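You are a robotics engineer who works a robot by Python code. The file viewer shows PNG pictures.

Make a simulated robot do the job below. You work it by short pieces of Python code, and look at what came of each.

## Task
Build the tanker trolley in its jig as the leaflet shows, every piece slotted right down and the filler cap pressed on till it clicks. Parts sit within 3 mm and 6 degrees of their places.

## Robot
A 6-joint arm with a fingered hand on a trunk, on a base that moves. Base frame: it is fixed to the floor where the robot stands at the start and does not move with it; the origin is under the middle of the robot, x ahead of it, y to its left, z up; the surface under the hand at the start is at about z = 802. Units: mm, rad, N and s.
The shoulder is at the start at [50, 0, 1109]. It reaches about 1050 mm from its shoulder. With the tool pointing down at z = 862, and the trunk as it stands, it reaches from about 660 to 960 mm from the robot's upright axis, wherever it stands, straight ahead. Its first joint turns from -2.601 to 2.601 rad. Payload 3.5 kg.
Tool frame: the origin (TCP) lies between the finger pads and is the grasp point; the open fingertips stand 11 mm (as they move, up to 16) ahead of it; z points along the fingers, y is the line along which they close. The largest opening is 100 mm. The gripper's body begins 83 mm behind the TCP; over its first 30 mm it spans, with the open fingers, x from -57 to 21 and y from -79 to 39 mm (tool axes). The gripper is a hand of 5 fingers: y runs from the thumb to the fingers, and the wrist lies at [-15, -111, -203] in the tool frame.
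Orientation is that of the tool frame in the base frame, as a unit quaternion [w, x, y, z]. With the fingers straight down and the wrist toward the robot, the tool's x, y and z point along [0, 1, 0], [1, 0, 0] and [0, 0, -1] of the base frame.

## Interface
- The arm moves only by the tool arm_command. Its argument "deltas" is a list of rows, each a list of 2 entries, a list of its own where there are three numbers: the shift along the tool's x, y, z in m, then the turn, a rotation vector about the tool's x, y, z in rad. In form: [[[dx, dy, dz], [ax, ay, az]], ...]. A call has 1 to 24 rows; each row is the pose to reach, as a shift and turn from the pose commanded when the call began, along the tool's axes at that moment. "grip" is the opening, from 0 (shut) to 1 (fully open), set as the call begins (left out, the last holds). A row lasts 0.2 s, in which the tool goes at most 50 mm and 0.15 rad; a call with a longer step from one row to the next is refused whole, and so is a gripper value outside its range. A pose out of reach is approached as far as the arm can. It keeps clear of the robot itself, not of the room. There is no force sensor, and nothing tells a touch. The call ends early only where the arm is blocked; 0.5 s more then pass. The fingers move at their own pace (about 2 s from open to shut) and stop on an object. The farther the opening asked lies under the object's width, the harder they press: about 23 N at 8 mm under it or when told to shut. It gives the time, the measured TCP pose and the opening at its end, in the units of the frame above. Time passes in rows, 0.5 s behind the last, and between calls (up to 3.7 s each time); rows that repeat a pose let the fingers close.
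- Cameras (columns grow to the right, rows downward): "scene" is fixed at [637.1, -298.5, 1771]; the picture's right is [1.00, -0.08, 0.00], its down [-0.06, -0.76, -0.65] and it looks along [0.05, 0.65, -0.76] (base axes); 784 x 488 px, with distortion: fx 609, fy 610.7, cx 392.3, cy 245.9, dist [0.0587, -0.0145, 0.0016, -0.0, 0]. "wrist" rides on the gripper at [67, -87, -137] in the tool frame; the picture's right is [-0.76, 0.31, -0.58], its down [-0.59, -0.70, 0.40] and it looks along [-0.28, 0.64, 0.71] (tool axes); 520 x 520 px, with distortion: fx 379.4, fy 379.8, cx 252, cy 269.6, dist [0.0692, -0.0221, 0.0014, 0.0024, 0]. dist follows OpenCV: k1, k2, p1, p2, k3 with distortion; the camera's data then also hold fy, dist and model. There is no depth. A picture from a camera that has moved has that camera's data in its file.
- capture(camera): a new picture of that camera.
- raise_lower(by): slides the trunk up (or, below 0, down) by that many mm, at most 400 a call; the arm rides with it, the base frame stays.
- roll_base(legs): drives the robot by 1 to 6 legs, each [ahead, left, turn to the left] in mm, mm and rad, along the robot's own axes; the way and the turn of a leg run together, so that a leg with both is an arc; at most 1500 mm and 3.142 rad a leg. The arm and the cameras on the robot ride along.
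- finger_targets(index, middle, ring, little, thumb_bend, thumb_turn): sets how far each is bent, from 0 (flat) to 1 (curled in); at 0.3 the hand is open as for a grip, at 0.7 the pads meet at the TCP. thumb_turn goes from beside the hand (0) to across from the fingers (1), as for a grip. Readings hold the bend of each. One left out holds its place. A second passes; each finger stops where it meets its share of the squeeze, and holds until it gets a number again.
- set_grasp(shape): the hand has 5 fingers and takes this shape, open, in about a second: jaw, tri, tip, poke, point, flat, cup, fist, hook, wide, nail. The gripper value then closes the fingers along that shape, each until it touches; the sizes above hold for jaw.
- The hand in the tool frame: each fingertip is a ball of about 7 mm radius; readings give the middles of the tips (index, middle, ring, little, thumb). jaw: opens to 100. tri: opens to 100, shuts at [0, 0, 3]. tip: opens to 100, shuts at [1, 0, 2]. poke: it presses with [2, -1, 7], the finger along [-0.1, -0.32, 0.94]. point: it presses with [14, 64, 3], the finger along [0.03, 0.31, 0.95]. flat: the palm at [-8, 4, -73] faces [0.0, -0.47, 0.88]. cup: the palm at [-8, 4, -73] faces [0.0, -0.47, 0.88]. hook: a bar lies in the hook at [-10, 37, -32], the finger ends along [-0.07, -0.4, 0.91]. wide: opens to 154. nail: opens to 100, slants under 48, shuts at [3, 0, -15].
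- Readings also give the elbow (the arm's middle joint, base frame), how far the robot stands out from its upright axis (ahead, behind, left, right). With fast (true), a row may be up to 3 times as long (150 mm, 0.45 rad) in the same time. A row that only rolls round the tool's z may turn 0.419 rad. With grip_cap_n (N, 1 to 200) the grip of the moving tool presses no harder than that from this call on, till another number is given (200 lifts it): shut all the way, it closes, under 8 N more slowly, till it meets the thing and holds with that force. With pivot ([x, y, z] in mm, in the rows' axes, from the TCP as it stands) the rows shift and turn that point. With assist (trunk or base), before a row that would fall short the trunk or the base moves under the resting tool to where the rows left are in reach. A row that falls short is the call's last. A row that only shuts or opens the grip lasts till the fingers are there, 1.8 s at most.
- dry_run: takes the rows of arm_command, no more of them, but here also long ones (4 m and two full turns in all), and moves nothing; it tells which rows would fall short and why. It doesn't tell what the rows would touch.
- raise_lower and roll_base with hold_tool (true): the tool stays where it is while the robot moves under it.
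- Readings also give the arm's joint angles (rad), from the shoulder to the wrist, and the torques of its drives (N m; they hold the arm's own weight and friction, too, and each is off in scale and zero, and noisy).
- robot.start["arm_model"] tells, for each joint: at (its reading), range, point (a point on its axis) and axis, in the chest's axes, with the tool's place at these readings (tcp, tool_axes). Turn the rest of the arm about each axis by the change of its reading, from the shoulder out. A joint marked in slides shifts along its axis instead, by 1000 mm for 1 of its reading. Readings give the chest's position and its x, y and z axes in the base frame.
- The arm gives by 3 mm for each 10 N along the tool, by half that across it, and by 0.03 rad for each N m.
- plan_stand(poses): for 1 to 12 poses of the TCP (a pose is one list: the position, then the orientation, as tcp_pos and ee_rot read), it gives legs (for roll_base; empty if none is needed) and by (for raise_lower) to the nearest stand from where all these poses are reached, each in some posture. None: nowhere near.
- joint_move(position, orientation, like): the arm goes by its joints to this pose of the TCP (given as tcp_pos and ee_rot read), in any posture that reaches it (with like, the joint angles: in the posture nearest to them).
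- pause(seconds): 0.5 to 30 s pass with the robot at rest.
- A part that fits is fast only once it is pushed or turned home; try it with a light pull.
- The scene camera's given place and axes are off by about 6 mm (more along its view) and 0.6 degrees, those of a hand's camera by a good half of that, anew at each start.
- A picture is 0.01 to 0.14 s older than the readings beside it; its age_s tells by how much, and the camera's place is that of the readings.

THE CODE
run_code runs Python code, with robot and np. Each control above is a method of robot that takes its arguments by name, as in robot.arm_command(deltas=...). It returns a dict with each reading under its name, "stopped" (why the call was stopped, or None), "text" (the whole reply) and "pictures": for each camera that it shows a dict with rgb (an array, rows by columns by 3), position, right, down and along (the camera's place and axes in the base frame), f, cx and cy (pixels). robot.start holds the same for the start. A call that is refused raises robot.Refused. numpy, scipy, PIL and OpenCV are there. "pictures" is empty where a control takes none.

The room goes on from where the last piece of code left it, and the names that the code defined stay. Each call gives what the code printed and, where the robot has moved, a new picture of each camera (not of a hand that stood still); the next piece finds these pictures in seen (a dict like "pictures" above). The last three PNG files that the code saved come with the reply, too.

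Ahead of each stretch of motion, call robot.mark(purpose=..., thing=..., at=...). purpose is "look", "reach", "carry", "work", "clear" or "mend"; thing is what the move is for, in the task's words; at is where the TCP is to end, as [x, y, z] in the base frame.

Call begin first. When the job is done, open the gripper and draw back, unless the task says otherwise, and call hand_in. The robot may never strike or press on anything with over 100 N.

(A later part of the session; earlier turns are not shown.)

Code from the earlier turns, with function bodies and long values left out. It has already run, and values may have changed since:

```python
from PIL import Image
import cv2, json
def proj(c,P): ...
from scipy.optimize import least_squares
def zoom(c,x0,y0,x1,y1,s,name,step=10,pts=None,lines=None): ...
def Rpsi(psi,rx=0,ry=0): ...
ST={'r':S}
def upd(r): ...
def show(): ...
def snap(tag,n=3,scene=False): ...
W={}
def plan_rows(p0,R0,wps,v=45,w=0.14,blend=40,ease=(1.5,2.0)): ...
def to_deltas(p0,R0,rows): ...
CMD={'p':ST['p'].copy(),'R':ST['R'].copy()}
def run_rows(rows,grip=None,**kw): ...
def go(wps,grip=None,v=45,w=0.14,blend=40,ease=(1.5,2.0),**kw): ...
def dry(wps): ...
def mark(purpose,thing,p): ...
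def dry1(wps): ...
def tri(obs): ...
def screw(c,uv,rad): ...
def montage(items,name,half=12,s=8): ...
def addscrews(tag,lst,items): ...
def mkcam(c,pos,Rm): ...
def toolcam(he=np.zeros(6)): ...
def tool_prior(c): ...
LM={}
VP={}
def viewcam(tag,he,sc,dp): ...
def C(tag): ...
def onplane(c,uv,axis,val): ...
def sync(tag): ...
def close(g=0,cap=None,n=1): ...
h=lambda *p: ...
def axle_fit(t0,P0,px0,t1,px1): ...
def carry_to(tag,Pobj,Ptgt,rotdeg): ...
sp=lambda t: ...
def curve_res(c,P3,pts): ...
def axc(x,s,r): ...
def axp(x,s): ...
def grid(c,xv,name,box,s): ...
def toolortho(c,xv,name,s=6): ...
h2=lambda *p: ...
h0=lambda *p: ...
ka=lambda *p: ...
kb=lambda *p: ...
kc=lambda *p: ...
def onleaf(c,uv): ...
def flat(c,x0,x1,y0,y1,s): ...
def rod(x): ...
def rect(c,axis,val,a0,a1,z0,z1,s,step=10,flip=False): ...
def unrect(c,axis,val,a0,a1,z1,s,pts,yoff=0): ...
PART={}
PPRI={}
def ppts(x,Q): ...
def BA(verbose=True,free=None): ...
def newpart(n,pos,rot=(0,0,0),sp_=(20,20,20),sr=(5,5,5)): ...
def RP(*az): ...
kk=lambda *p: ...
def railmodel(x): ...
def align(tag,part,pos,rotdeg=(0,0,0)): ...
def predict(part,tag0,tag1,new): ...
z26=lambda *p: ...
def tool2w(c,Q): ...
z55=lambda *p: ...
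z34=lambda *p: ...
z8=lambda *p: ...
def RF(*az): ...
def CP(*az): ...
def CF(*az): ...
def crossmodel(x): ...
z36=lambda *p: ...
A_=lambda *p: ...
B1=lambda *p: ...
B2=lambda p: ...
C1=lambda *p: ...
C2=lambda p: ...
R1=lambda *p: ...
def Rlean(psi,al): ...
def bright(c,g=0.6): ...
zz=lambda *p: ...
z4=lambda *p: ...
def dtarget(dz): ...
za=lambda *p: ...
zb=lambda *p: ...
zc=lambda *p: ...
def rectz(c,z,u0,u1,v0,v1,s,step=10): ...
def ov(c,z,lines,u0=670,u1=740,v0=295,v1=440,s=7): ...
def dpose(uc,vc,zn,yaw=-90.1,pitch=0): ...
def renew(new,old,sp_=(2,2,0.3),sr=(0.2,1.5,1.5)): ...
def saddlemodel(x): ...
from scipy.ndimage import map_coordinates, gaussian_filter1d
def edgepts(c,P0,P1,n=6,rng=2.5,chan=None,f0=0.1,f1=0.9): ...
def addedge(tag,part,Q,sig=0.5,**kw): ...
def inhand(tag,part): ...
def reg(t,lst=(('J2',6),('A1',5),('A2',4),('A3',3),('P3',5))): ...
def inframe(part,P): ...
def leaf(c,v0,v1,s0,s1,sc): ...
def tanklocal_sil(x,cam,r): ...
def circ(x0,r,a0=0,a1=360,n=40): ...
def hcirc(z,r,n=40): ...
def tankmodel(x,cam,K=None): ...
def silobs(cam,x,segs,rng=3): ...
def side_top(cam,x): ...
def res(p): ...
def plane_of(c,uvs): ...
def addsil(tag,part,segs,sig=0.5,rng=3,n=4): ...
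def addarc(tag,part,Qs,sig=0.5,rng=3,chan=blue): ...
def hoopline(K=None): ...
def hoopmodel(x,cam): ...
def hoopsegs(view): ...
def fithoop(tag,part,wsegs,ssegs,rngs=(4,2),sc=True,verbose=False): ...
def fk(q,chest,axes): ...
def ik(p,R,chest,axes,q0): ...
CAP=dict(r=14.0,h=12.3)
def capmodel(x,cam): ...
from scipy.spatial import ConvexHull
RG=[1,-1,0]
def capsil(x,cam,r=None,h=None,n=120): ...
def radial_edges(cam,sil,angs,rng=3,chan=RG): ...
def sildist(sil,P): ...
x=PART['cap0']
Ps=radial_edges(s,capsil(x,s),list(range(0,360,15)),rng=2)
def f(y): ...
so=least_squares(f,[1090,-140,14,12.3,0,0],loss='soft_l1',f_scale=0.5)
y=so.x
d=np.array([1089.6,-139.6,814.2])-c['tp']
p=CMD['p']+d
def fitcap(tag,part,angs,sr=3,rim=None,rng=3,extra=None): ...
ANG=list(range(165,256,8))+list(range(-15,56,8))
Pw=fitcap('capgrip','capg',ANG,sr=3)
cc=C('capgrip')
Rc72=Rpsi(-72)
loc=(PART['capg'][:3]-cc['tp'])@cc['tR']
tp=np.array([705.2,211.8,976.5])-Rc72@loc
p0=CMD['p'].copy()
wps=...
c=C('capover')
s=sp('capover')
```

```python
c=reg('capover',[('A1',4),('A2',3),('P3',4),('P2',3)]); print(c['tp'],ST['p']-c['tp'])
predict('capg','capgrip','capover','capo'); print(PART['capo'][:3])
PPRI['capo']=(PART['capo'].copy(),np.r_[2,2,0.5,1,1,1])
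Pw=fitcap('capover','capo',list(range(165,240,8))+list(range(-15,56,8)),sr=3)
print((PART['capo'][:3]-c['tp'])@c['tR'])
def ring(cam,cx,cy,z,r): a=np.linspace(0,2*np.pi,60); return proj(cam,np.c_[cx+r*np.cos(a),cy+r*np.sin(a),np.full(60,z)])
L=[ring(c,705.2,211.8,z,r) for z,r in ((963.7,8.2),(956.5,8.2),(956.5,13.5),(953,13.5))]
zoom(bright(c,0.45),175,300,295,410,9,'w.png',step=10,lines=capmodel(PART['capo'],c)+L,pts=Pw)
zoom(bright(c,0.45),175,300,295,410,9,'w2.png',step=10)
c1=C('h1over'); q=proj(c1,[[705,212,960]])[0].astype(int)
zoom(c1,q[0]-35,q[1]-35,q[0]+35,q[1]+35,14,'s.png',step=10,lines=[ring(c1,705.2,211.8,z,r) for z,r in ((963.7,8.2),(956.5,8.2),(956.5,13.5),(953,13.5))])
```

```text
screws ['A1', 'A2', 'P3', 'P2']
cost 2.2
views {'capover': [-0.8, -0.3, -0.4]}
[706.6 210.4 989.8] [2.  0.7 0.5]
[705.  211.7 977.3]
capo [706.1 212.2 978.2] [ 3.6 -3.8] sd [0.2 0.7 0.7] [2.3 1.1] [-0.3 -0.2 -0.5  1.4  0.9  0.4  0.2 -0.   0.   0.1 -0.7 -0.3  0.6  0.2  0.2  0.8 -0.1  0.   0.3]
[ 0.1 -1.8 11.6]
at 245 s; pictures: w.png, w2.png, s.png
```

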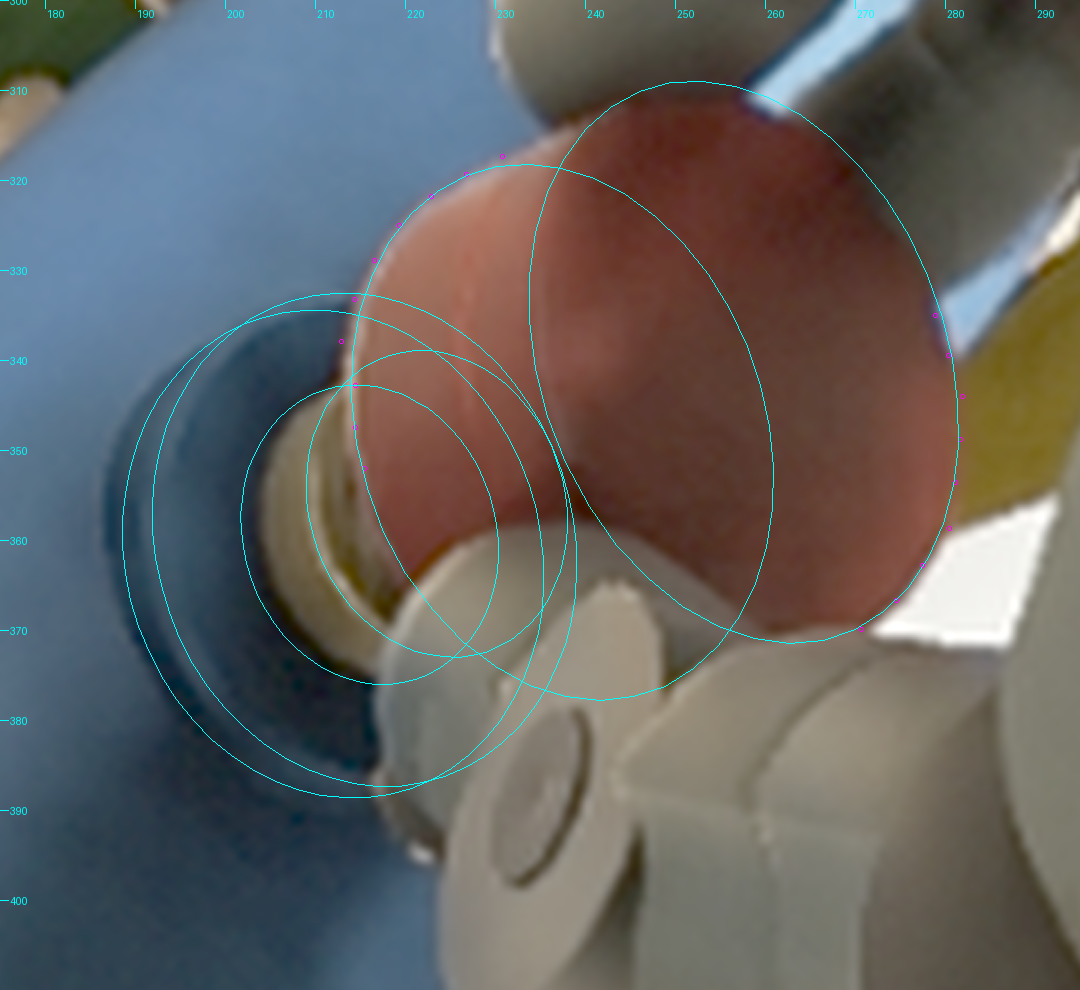

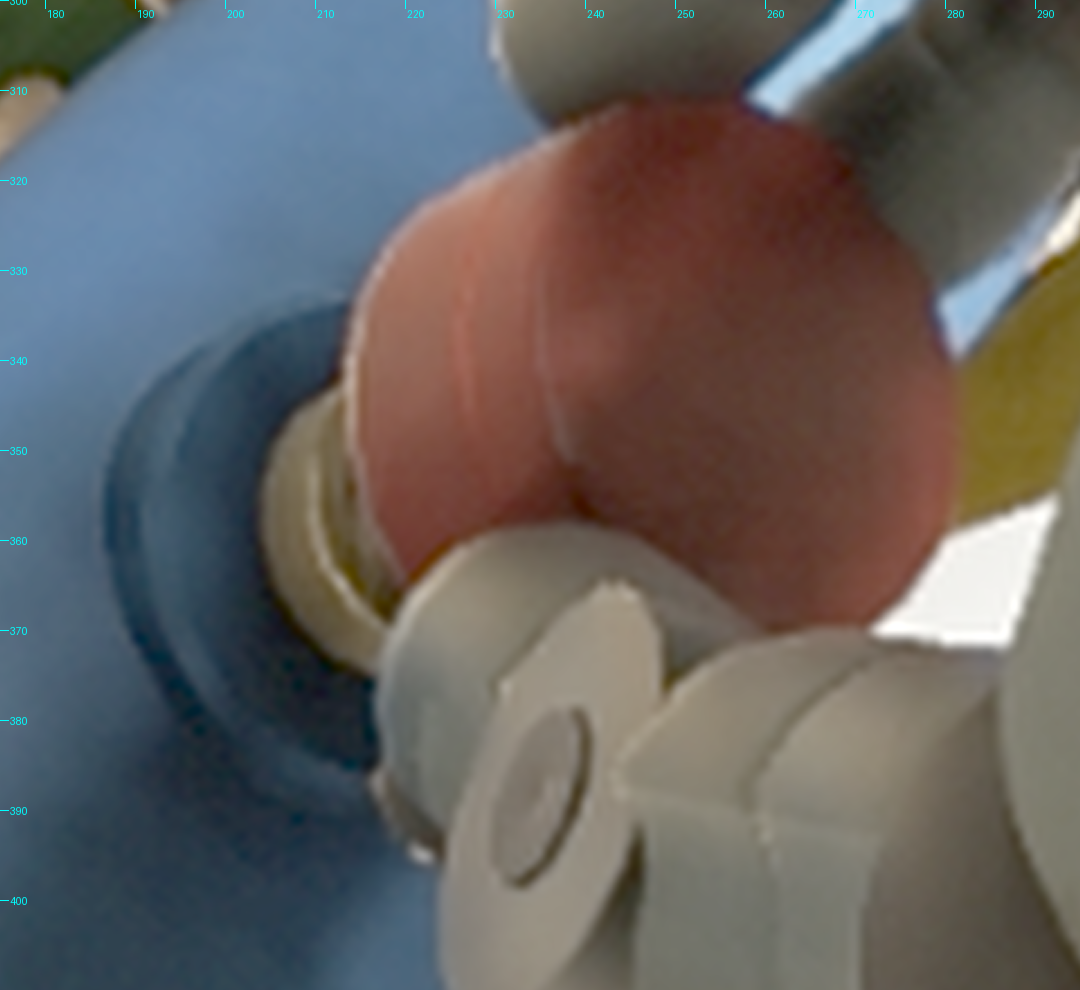

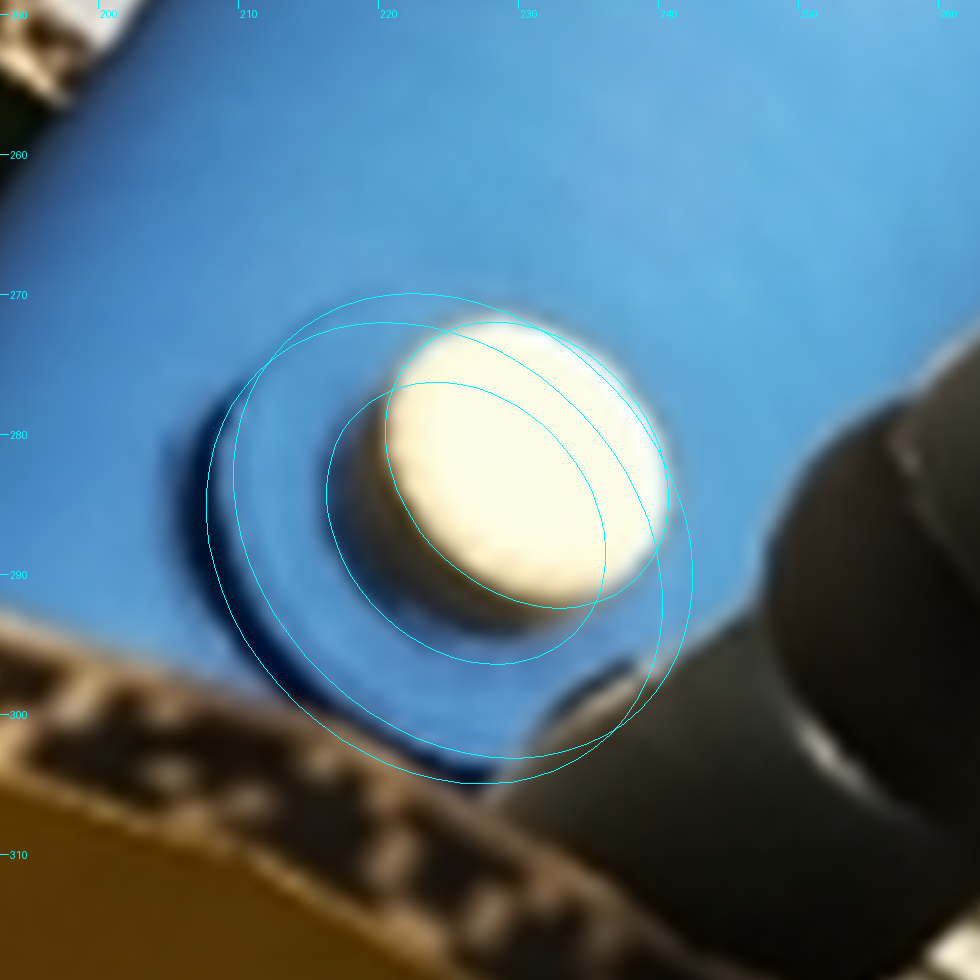

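```python
vp=VP['capover'].copy(); snap('capover',10,True); W['capover']['sig']=(1.2,0.002); VP['capover']=vp
c=C('capover'); cg=C('capgrip'); cp=C('cappre')
def hp(cam,g=0.5,k=4):
    A=255*(cam['rgb']/255.)**g; d=dict(cam); d['rgb']=np.clip(A+k*(A-cv2.GaussianBlur(A,(0,0),2.5)),0,255).astype(np.uint8); return d
a=zoom(hp(cg,k=2),205,300,290,385,9,None,step=10); b=zoom(hp(c,k=2),205,300,290,385,9,None,step=10)
Image.fromarray(np.hstack([np.array(a),np.array(b)])).save('w.png')
s=sp('capover'); zoom(bright(s,0.5),320,200,360,240,22,'s.png',step=5,lines=capmodel(PART['capo'],s))
```

```text
at 245 s; pictures: w.png, s.png
```

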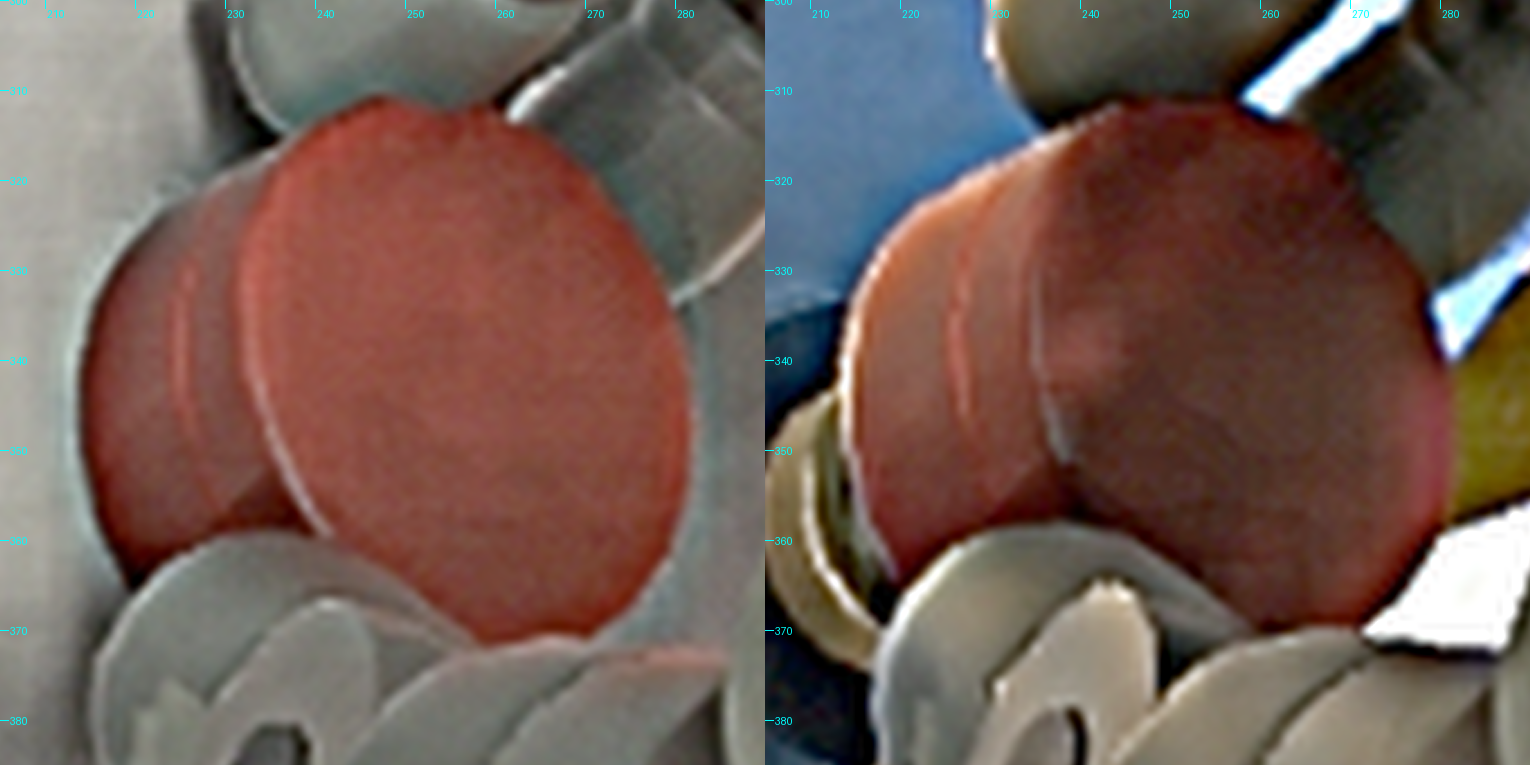

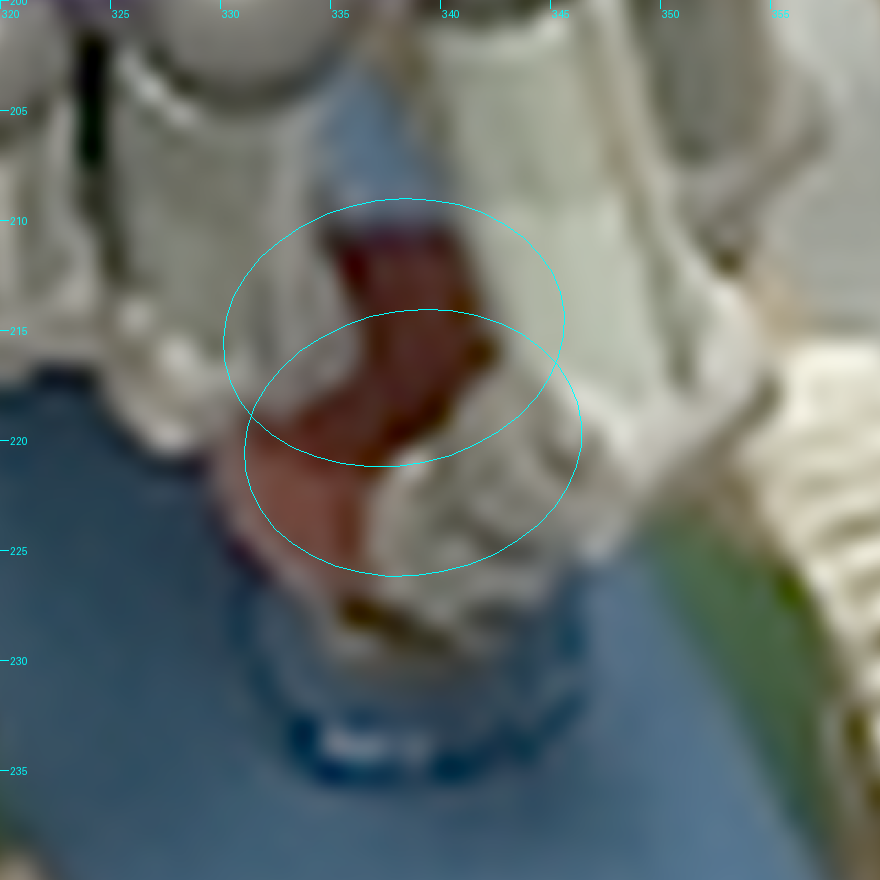

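```python
def ridge(cam,pts,rng=1.5,chan=(0.33,0.34,0.33)):
    A=(cam['rgb']/255.)**0.5@np.array(chan); out=[]
    for x,y in pts:
        ss=np.arange(-5,5.01,0.1); pr=np.mean([map_coordinates(A,[np.full(ss.size,y+dy),x+ss],order=3) for dy in (-1,0,1)],0)
        g=-gaussian_filter1d(pr,8,order=2); g[np.abs(ss)>rng]=-9; out.append((x+ss[g.argmax()],y))
    return np.array(out)
rimG=ridge(cg,[(232.3,331),(232.3,335),(232.7,339),(233.4,343),(234.6,347),(236.4,351),(238.6,355)])
seamG=ridge(cg,[(226,330),(225.2,334),(225,338),(225.2,342),(226,346)])
rimO=ridge(c,[(235,330),(235,334),(235.3,338),(236,342),(237,346),(238,349)])
seamO=ridge(c,[(230,321),(228,326),(226.8,330),(226.2,334),(226.2,338),(226.8,342),(227.5,345)])
print(rimG.T,seamG.T,rimO.T,seamO.T,sep='\n')
def circres(cam,x,r,z,P):
    a=np.linspace(0,2*np.pi,120,endpoint=False); uv=proj(cam,ppts(x,np.c_[r*np.cos(a),r*np.sin(a),np.full(120,z)])); return sildist(uv[ConvexHull(uv).vertices],P)
xg=PART['capg']
rr=least_squares(lambda y:circres(cg,xg,y[0],14.1,rimG),[13]); zz=least_squares(lambda y:circres(cg,xg,13.6,y[0],seamG),[9]); print(rr.x,rr.fun,zz.x,zz.fun)
s=sp('capover')
Ps=np.array([(329.8,221.5),(330.6,224),(332.3,226),(334.3,227.4),(336,210.4),(338,210.3),(340,210.4)])
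# the same scene measure on the cap while it stood on the table had an offset of about 0.2 px
def ex(x): return np.r_[circres(c,x,rr.x[0],14.1,rimO)/0.25,circres(c,x,13.6,zz.x[0],seamO)/0.3,sildist(capsil(x,s),Ps)/0.4]
for use in (0,1):
    predict('capg','capgrip','capover','capo'); PPRI['capo']=(PART['capo'].copy(),np.r_[1.5,1.5,1.0,1,1,1])
    e=(lambda x:ex(x)[:13]) if not use else ex
    Pw=fitcap('capover','capo',list(range(165,240,8))+list(range(-15,56,8)),sr=6,extra=e); print(np.round(ex(PART['capo']),1),(PART['capo'][:3]-c['tp'])@c['tR'])
zoom(hp(c,k=2),205,300,290,385,10,'w.png',step=10,lines=capmodel(PART['capo'],c),pts=np.vstack([Pw,rimO,seamO]))
zoom(bright(s,0.5),320,200,360,240,22,'s.png',step=5,lines=capmodel(PART['capo'],s)+[ring(s,705.2,211.8,z,r) for z,r in ((956.5,13.5),)])
```

```text
[[232.6 232.8 232.9 233.8 235.1 236.6 238.5]
 [331.  335.  339.  343.  347.  351.  355. ]]
[[225.9 224.9 225.  225.  225.9]
 [330.  334.  338.  342.  346. ]]
[[235.1 235.1 235.1 235.8 236.8 237.5]
 [330.  334.  338.  342.  346.  349. ]]
[[228.6 226.6 227.5 226.9 226.2 226.8 227. ]
 [321.  326.  330.  334.  338.  342.  345. ]]
[12.7] [ 0.7  0.1  0.2 -0.1 -0.4 -0.3 -0.2] [9.1] [ 0.2  0.3 -0.1  0.  -0.3]
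capo [706.2 212.2 978.3] [ 2.8 -3.6] sd [0.2 0.5 0.5] [0.7 0.6] [-0.5 -0.3 -0.6  1.4  1.1  0.5  0.2 -0.1 -0.1  0.1 -0.9 -0.3  0.1  0.1  0.3  0.8 -0.  -0.   0.2]
[ 0.2 -0.7  0.2 -0.   0.2  1.6  5.2  4.4 -2.  -2.  -0.  -1.  -0.   3.4  3.8  4.2  4.9 -2.6 -3.2 -3.2] [ 0.2 -1.9 11.5]
capo [705.8 211.  976.9] [ 1.8 -3.8] sd [0.1 0.3 0.3] [0.6 0.6] [-0.   0.1 -0.2 -0.2  1.4  0.9  0.5  0.2  0.2  0.2 -0.9 -0.2  0.2  0.2  0.4  1.1  0.3  0.3  0.4]
[ 0.7 -0.5  0.1 -0.4 -0.4  0.8  6.5  5.5 -1.1 -1.2  0.6 -0.5  0.3  3.1  2.7  2.3  2.6  0.  -0.5 -0.6] [-0.6 -0.8 12.9]
at 245 s; pictures: w.png, s.png
```

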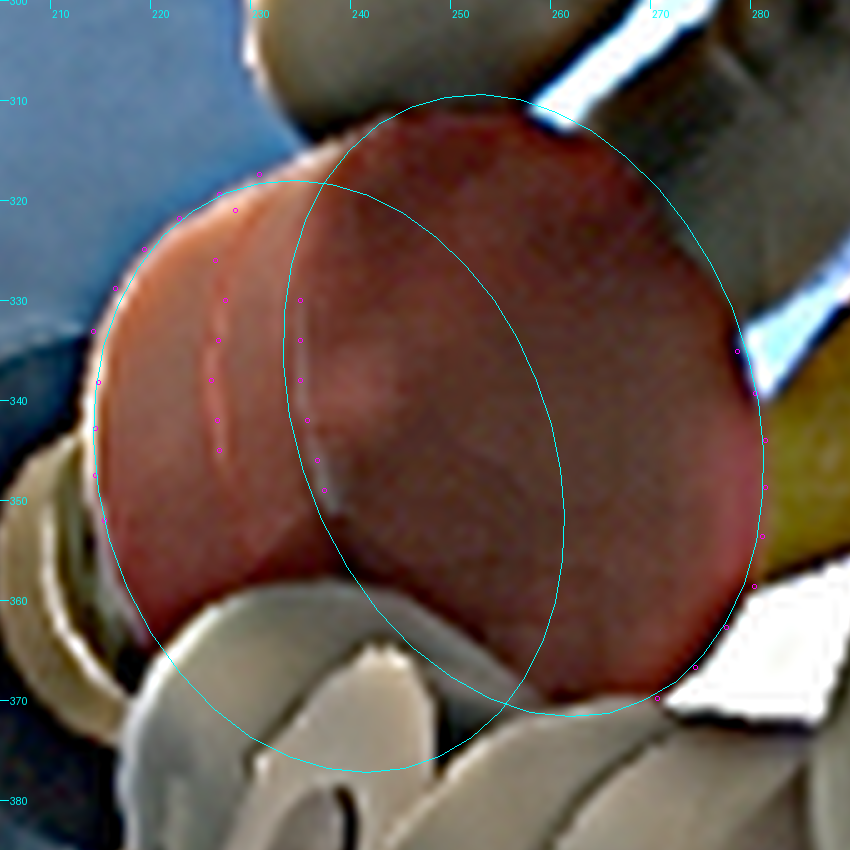

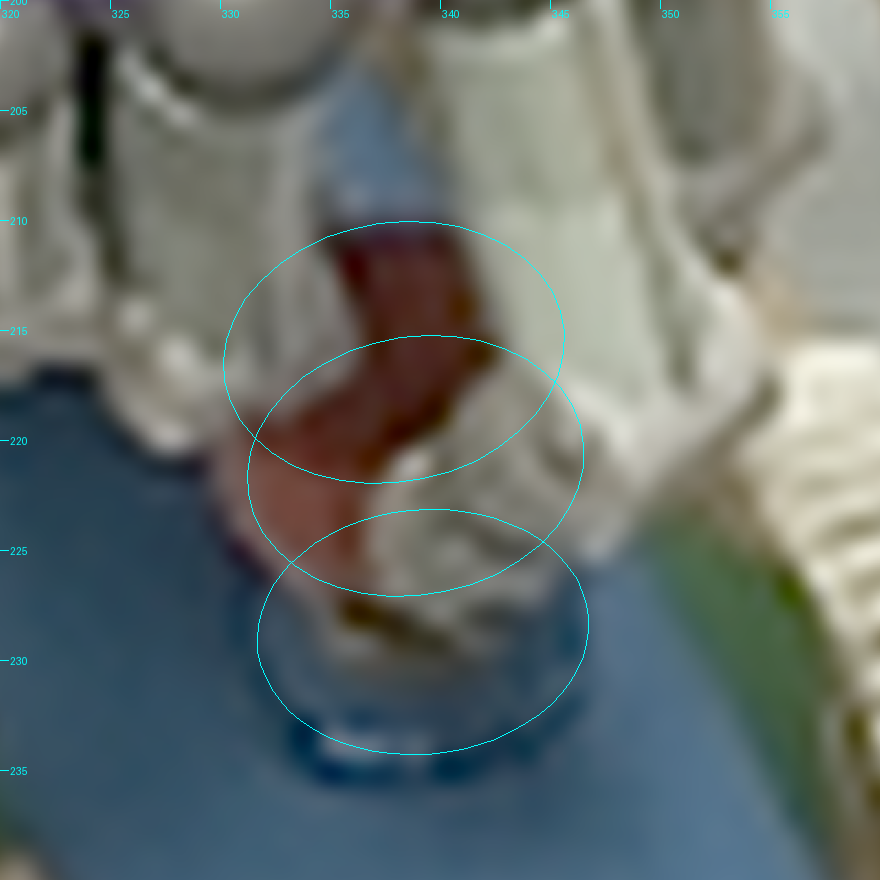

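```python
PART['capo']=np.r_[705.8,211.4,977.3,np.radians([2.2,-3.7,0])]
p,R=align('capover','capo',[705.2,211.8,964.5],(0,0.5,0))
dp=CMD['p']-c['tp']; print(dp,p)
pc=p+dp; Rc_=R@c['tR'].T@CMD['R']
print(dry1([(pc,Rc_),(pc-[0,0,18],Rc_)]))
r=go([([pc[0],pc[1],pc[2]+6],Rc_,3),(pc,Rc_,3)],blend=10,ease=(1,1.5))
show()
snap('caplow',6,True); W['caplow']['sig']=(1.2,0.002)
VP['caplow']=VP['capover'].copy()
c=reg('caplow',[('A1',4),('A2',3),('P3',4),('P2',3)]); print(c['tp'],ST['p']-c['tp'])
predict('capo','capover','caplow','capl'); print(PART['capl'][:3],np.degrees(PART['capl'][3:]))
L=[ring(c,705.2,211.8,z,r) for z,r in ((956.5,13.5),(953,13.5))]
a=zoom(hp(c,k=1),185,300,295,400,7,None,step=10,lines=capmodel(PART['capl'],c)+L); b=zoom(hp(c,k=1),185,300,295,400,7,None,step=10)
Image.fromarray(np.hstack([np.array(a),np.array(b)])).save('w.png')
s=sp('caplow'); zoom(bright(s,0.5),320,205,360,245,22,'s.png',step=5,lines=capmodel(PART['capl'],s)+[ring(s,705.2,211.8,z,r) for z,r in ((956.5,13.5),)])
```

```text
[ 0.2  0.1 -0.8] [706.9 211.3 976.9]
every row is in reach
err p [-0.1 -1.1 -0.1] rot(deg, table axes) [-0.02, -0.15, 0.15]
tcp [707.  210.2 976. ] psi -71.81 zaxis [-0.0705, -0.039, -0.9968] grip 21.6 tri stopped None t 246.6
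  q [-0.62, 1.595, 0.0, 0.07, -0.627, -1.836, 1.754] tq [1.03, 9.65, 1.14, 0.02, -0.79, -0.33, -0.17] base [163.4, 59.3, 0.348] chest [164.1, 60.0, 1164.8]
  tips [[8.9, 14.9, 2.7], [-8.6, 15.8, 4.2], [-22.2, -19.7, -54.9], [-31.2, -17.5, -63.6], [1.2, -18.9, 2.7]] bend [0.66, 0.63, 1.0, 1.0, 0.61, 1.0]
screws ['A1', 'A2', 'P3', 'P2']
caplow {'A2': [-1.2, 1.3]}
cost 6.8
views {'caplow': [-0.8, 0.1, -0.8]}
[705.7 210.9 975.6] [ 1.3 -0.6  0.4]
[704.  211.4 963.1] [0.1 0.4 0.1]
at 247 s; pictures: scene, wrist, w.png, s.png
```

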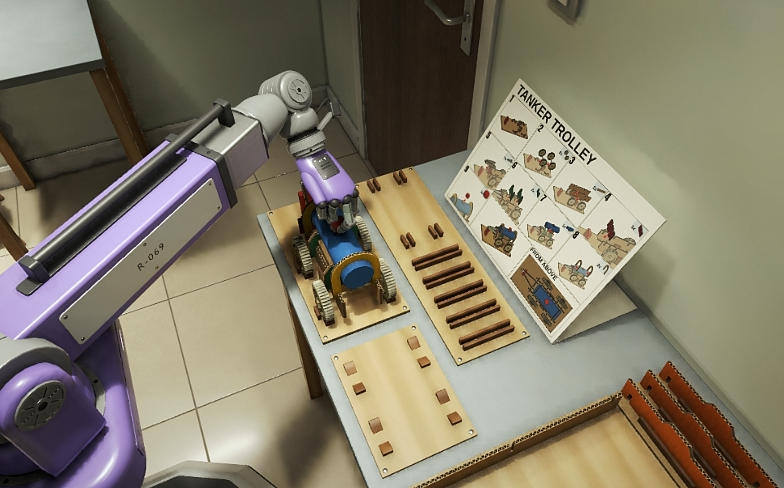

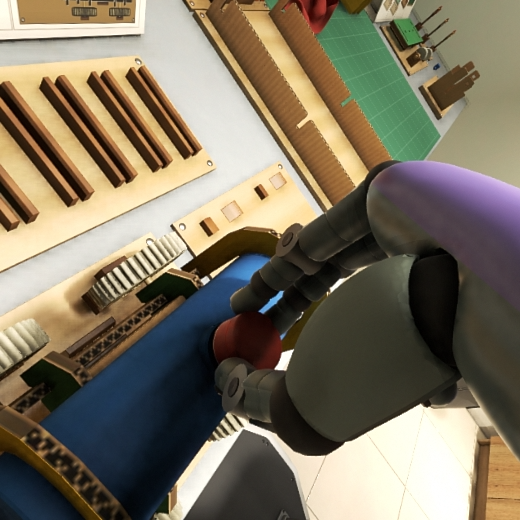

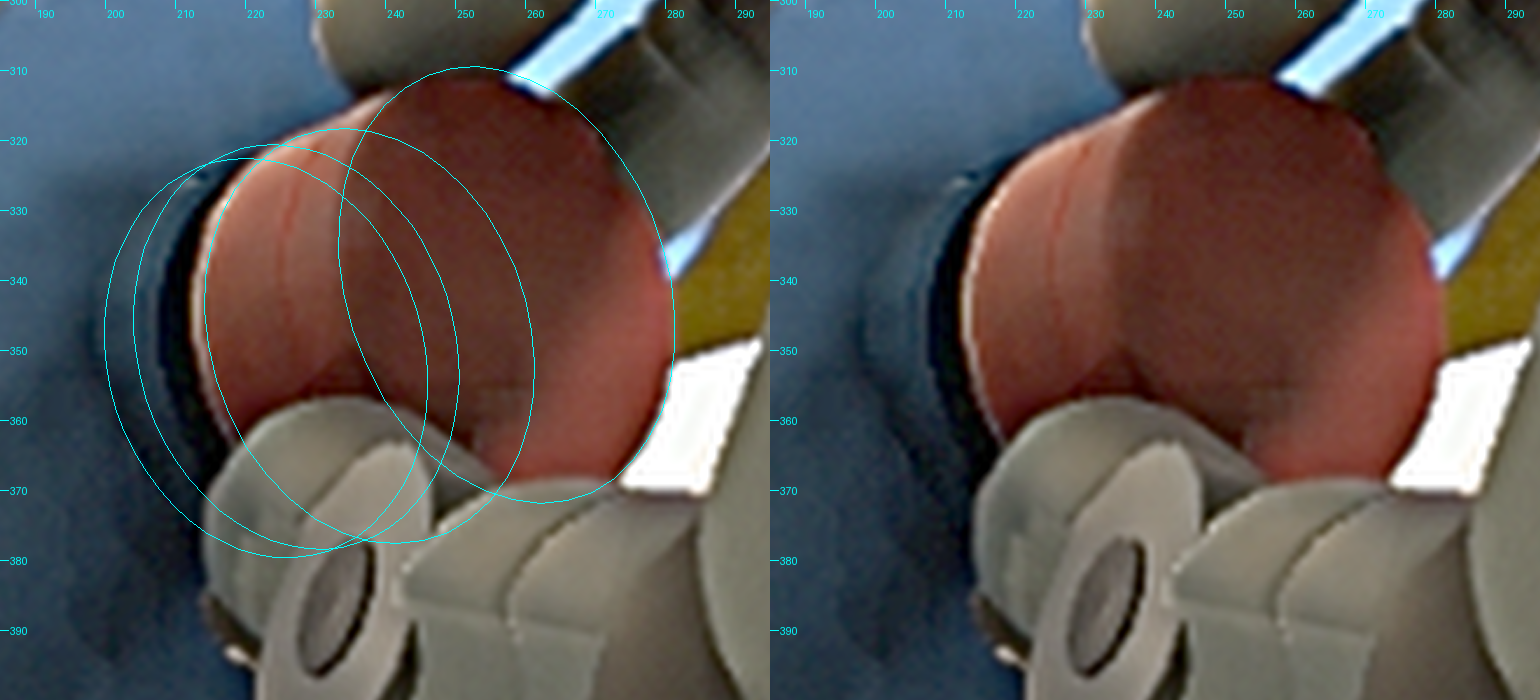

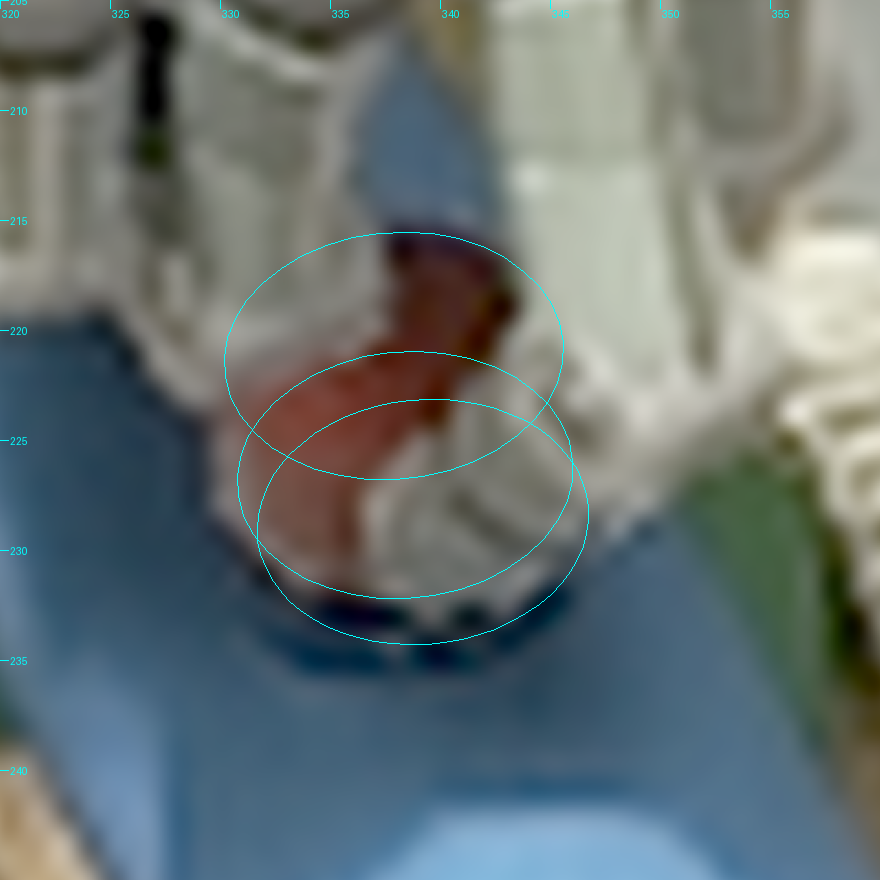

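```python
mark('work','filler cap',[706.5,211,968])
tq0=np.array(ST['r']['joint torques']); e0=ST['p']-CMD['p']
p=CMD['p']+[0.8,0.3,-1.0]
r=go([(p,CMD['R'],1.5),(p-[0,0,6],CMD['R'],2)],blend=3,ease=(1,1))
show()
def capcheck(tag,prev,part0,part):
    snap(tag,6,True); W[tag]['sig']=(1.2,0.002); VP[tag]=VP[prev].copy()
    c=reg(tag,[('A1',4),('P3',4),('P2',3)]); print(c['tp'],ST['p']-c['tp'])
    predict(part0,prev,tag,part); print(PART[part][:3],np.degrees(PART[part][3:]))
    L=[ring(c,705.2,211.8,z,r) for z,r in ((956.5,13.5),(953,13.5))]
    a=zoom(hp(c,k=1),185,300,295,400,7,None,step=10,lines=capmodel(PART[part],c)+L); b=zoom(hp(c,k=1),185,300,295,400,7,None,step=10)
    Image.fromarray(np.hstack([np.array(a),np.array(b)])).save('w.png')
    s=sp(tag); zoom(bright(s,0.5),320,205,360,245,22,'s.png',step=5,lines=capmodel(PART[part],s)+[ring(s,705.2,211.8,z,r) for z,r in ((956.5,13.5),)])
    return c
c=capcheck('capon','caplow','capl','capn')
```

```text
err p [ 2.2 -0.6  3.1] rot(deg, table axes) [0.09, -0.15, 0.15]
tcp [710.1 211.  972.2] psi -71.81 zaxis [-0.0705, -0.037, -0.9968] grip 21.4 tri stopped None t 247.7
  q [-0.618, 1.585, 0.0, 0.072, -0.625, -1.827, 1.759] tq [0.88, 8.31, 0.98, 0.06, -0.48, -0.22, -0.24] base [163.4, 59.3, 0.348] chest [163.9, 59.9, 1164.9]
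  tips [[8.9, 14.9, 2.7], [-8.6, 15.8, 4.2], [-22.2, -19.7, -54.9], [-31.2, -17.5, -63.6], [1.2, -18.9, 2.7]] bend [0.66, 0.63, 1.0, 1.0, 0.6, 1.0]
screws ['A1', 'P3', 'P2']
cost 2.7
views {'capon': [-1.5, 0.1, -0.0]}
[707.2 211.6 971.4] [ 2.9 -0.6  0.8]
[705.5 212.2 958.9] [0.  0.5 0.1]
at 248 s; pictures: scene, wrist, w.png, s.png
```

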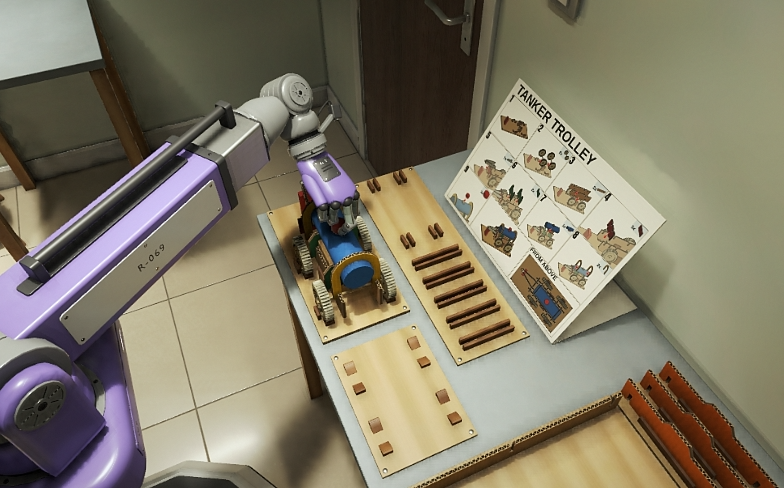

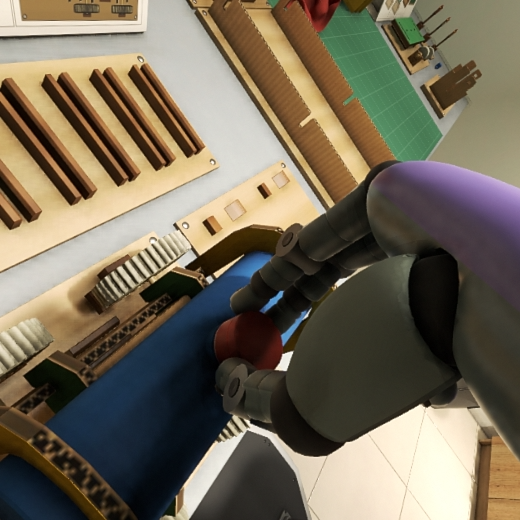

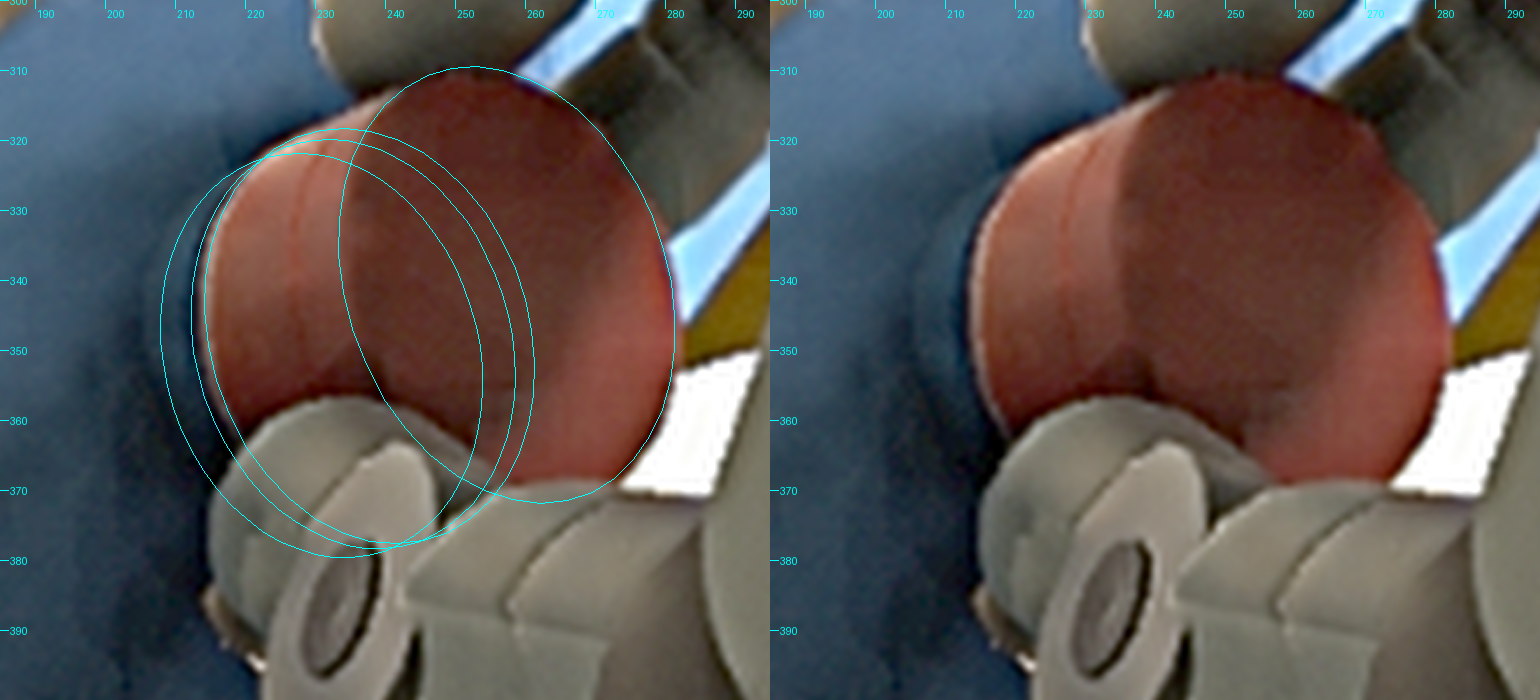

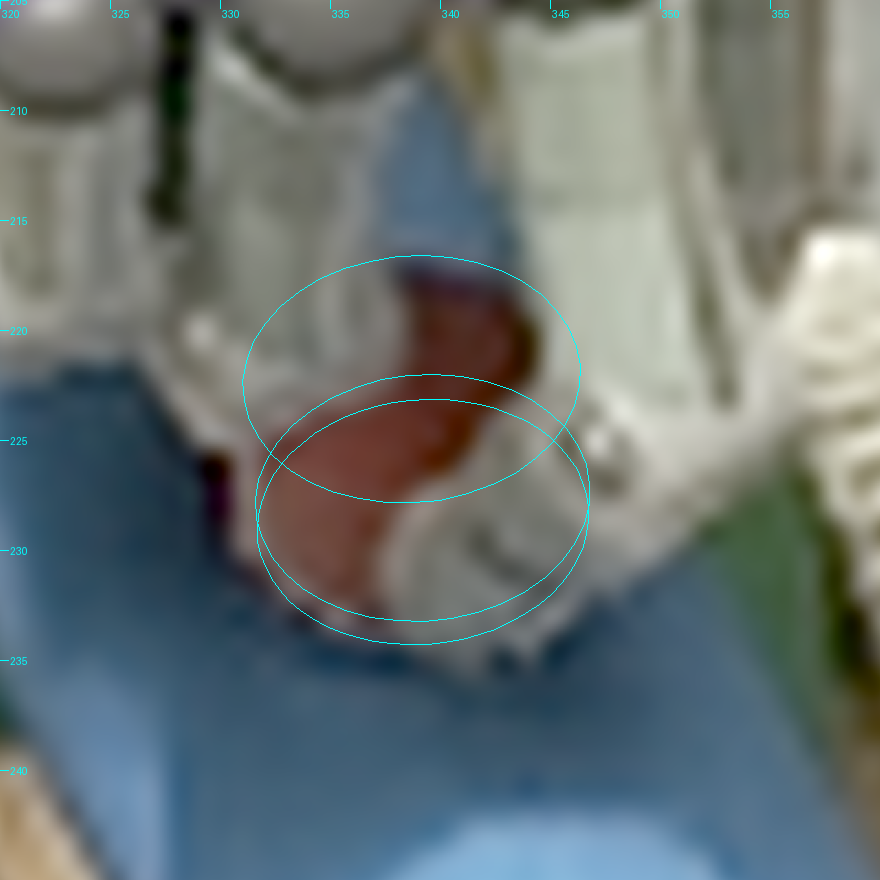

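```python
p=CMD['p']+[-0.8,-0.2,-6.0]
r=go([(p,CMD['R'],1.6)],blend=3,ease=(1,1))
show()
c=capcheck('cappress','capon','capn','capp')
```

```text
err p [ 1.4 -0.1  3.8] rot(deg, table axes) [-0.03, -0.15, 0.04]
tcp [708.5 211.4 966.9] psi -71.92 zaxis [-0.0706, -0.0389, -0.9967] grip 22.4 tri stopped None t 249.0
  q [-0.62, 1.576, 0.0, 0.072, -0.625, -1.82, 1.766] tq [0.96, 7.06, 1.24, -0.93, 0.13, -0.28, -0.3] base [163.4, 59.3, 0.348] chest [163.7, 59.7, 1164.9]
  tips [[8.5, 12.6, 3.1], [-8.6, 15.8, 4.2], [-22.2, -19.7, -54.9], [-31.2, -17.5, -63.6], [-0.1, -17.4, 2.1]] bend [0.67, 0.63, 1.0, 1.0, 0.6, 1.0]
screws ['A1', 'P3', 'P2']
cost 1.0
views {'cappress': [-0.5, -0.2, -0.6]}
[707.  212.1 966.4] [ 1.5 -0.7  0.5]
[705.4 212.6 953.9] [-0.1  0.4  0. ]
at 249 s; pictures: scene, wrist, w.png, s.png
```

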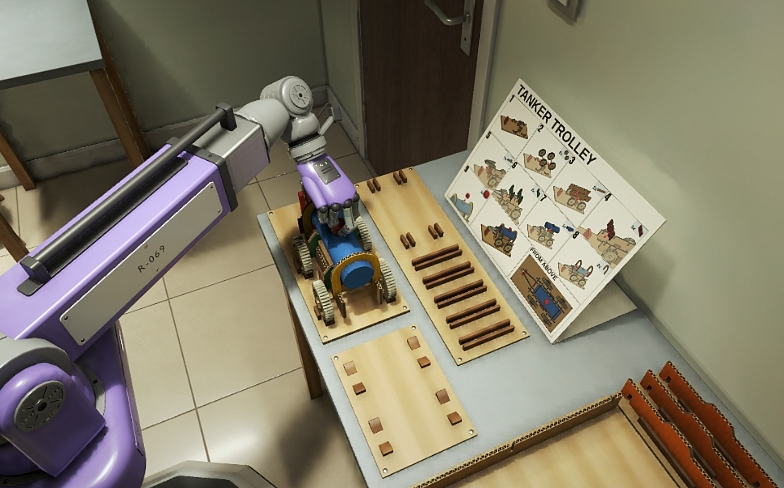

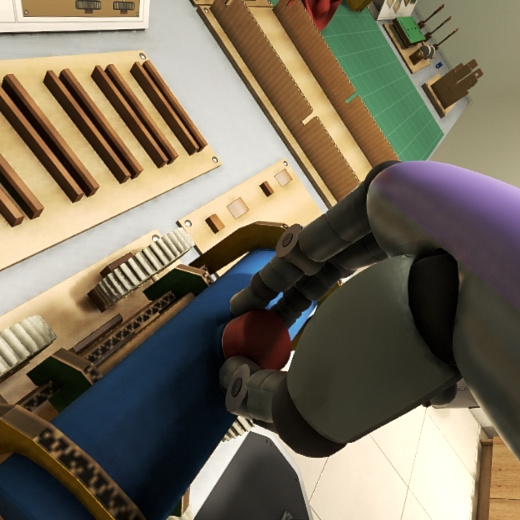

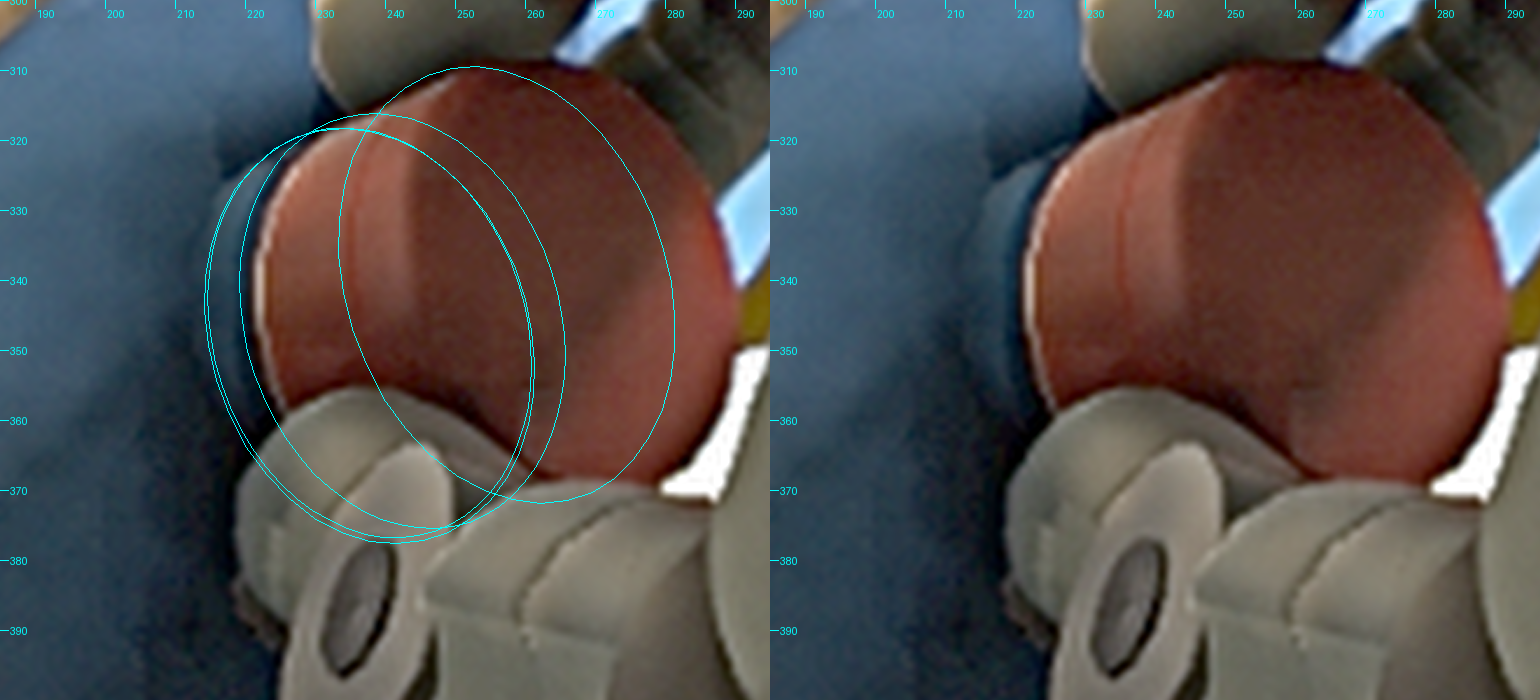

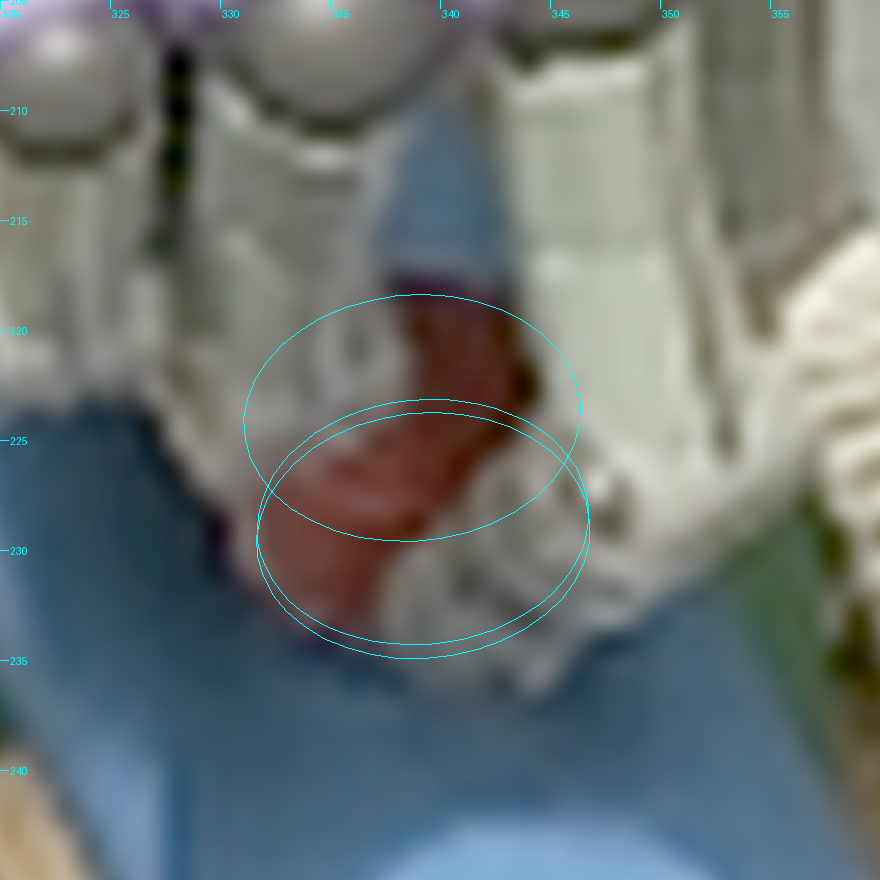

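```python
p0=CMD['p'].copy(); R0=CMD['R'].copy()
rows=[(p0+[0,0,-0.1],R0),(p0+[0,0,-0.3],R0),(p0+[0,0,-1.0],R0),(p0+[-0.1,0,-2.0],R0),(p0+[-0.3,0,-3.0],R0)]
r=run_rows(rows,grip=0,grip_cap_n=24)
show()
c=capcheck('cappress2','cappress','capp','capp2')
```

```text
err p [ 1.8 -0.   4.5] rot(deg, table axes) [0.09, -0.27, 0.15]
tcp [708.6 211.5 964.6] psi -71.81 zaxis [-0.0685, -0.037, -0.997] grip 18.8 tri stopped None t 250.4
  q [-0.62, 1.574, 0.0, 0.072, -0.625, -1.817, 1.768] tq [1.09, 6.19, 1.14, -2.21, 0.26, -0.72, -0.36] base [163.4, 59.4, 0.348] chest [163.8, 59.8, 1164.9]
  tips [[9.1, 11.6, 2.5], [-11.1, 16.3, 3.1], [-22.9, -19.2, -55.2], [-32.2, -17.2, -62.2], [-0.7, -18.0, 1.9]] bend [0.67, 0.63, 1.0, 1.0, 0.6, 1.0]
screws ['A1', 'P3', 'P2']
cost 2.3
views {'cappress2': [-0.8, -0.3, -0.2]}
[707.1 211.8 964.6] [ 1.5 -0.3  0. ]
[705.5 212.3 952.1] [-0.   0.3  0.1]
at 250 s; pictures: scene, wrist, w.png, s.png
```

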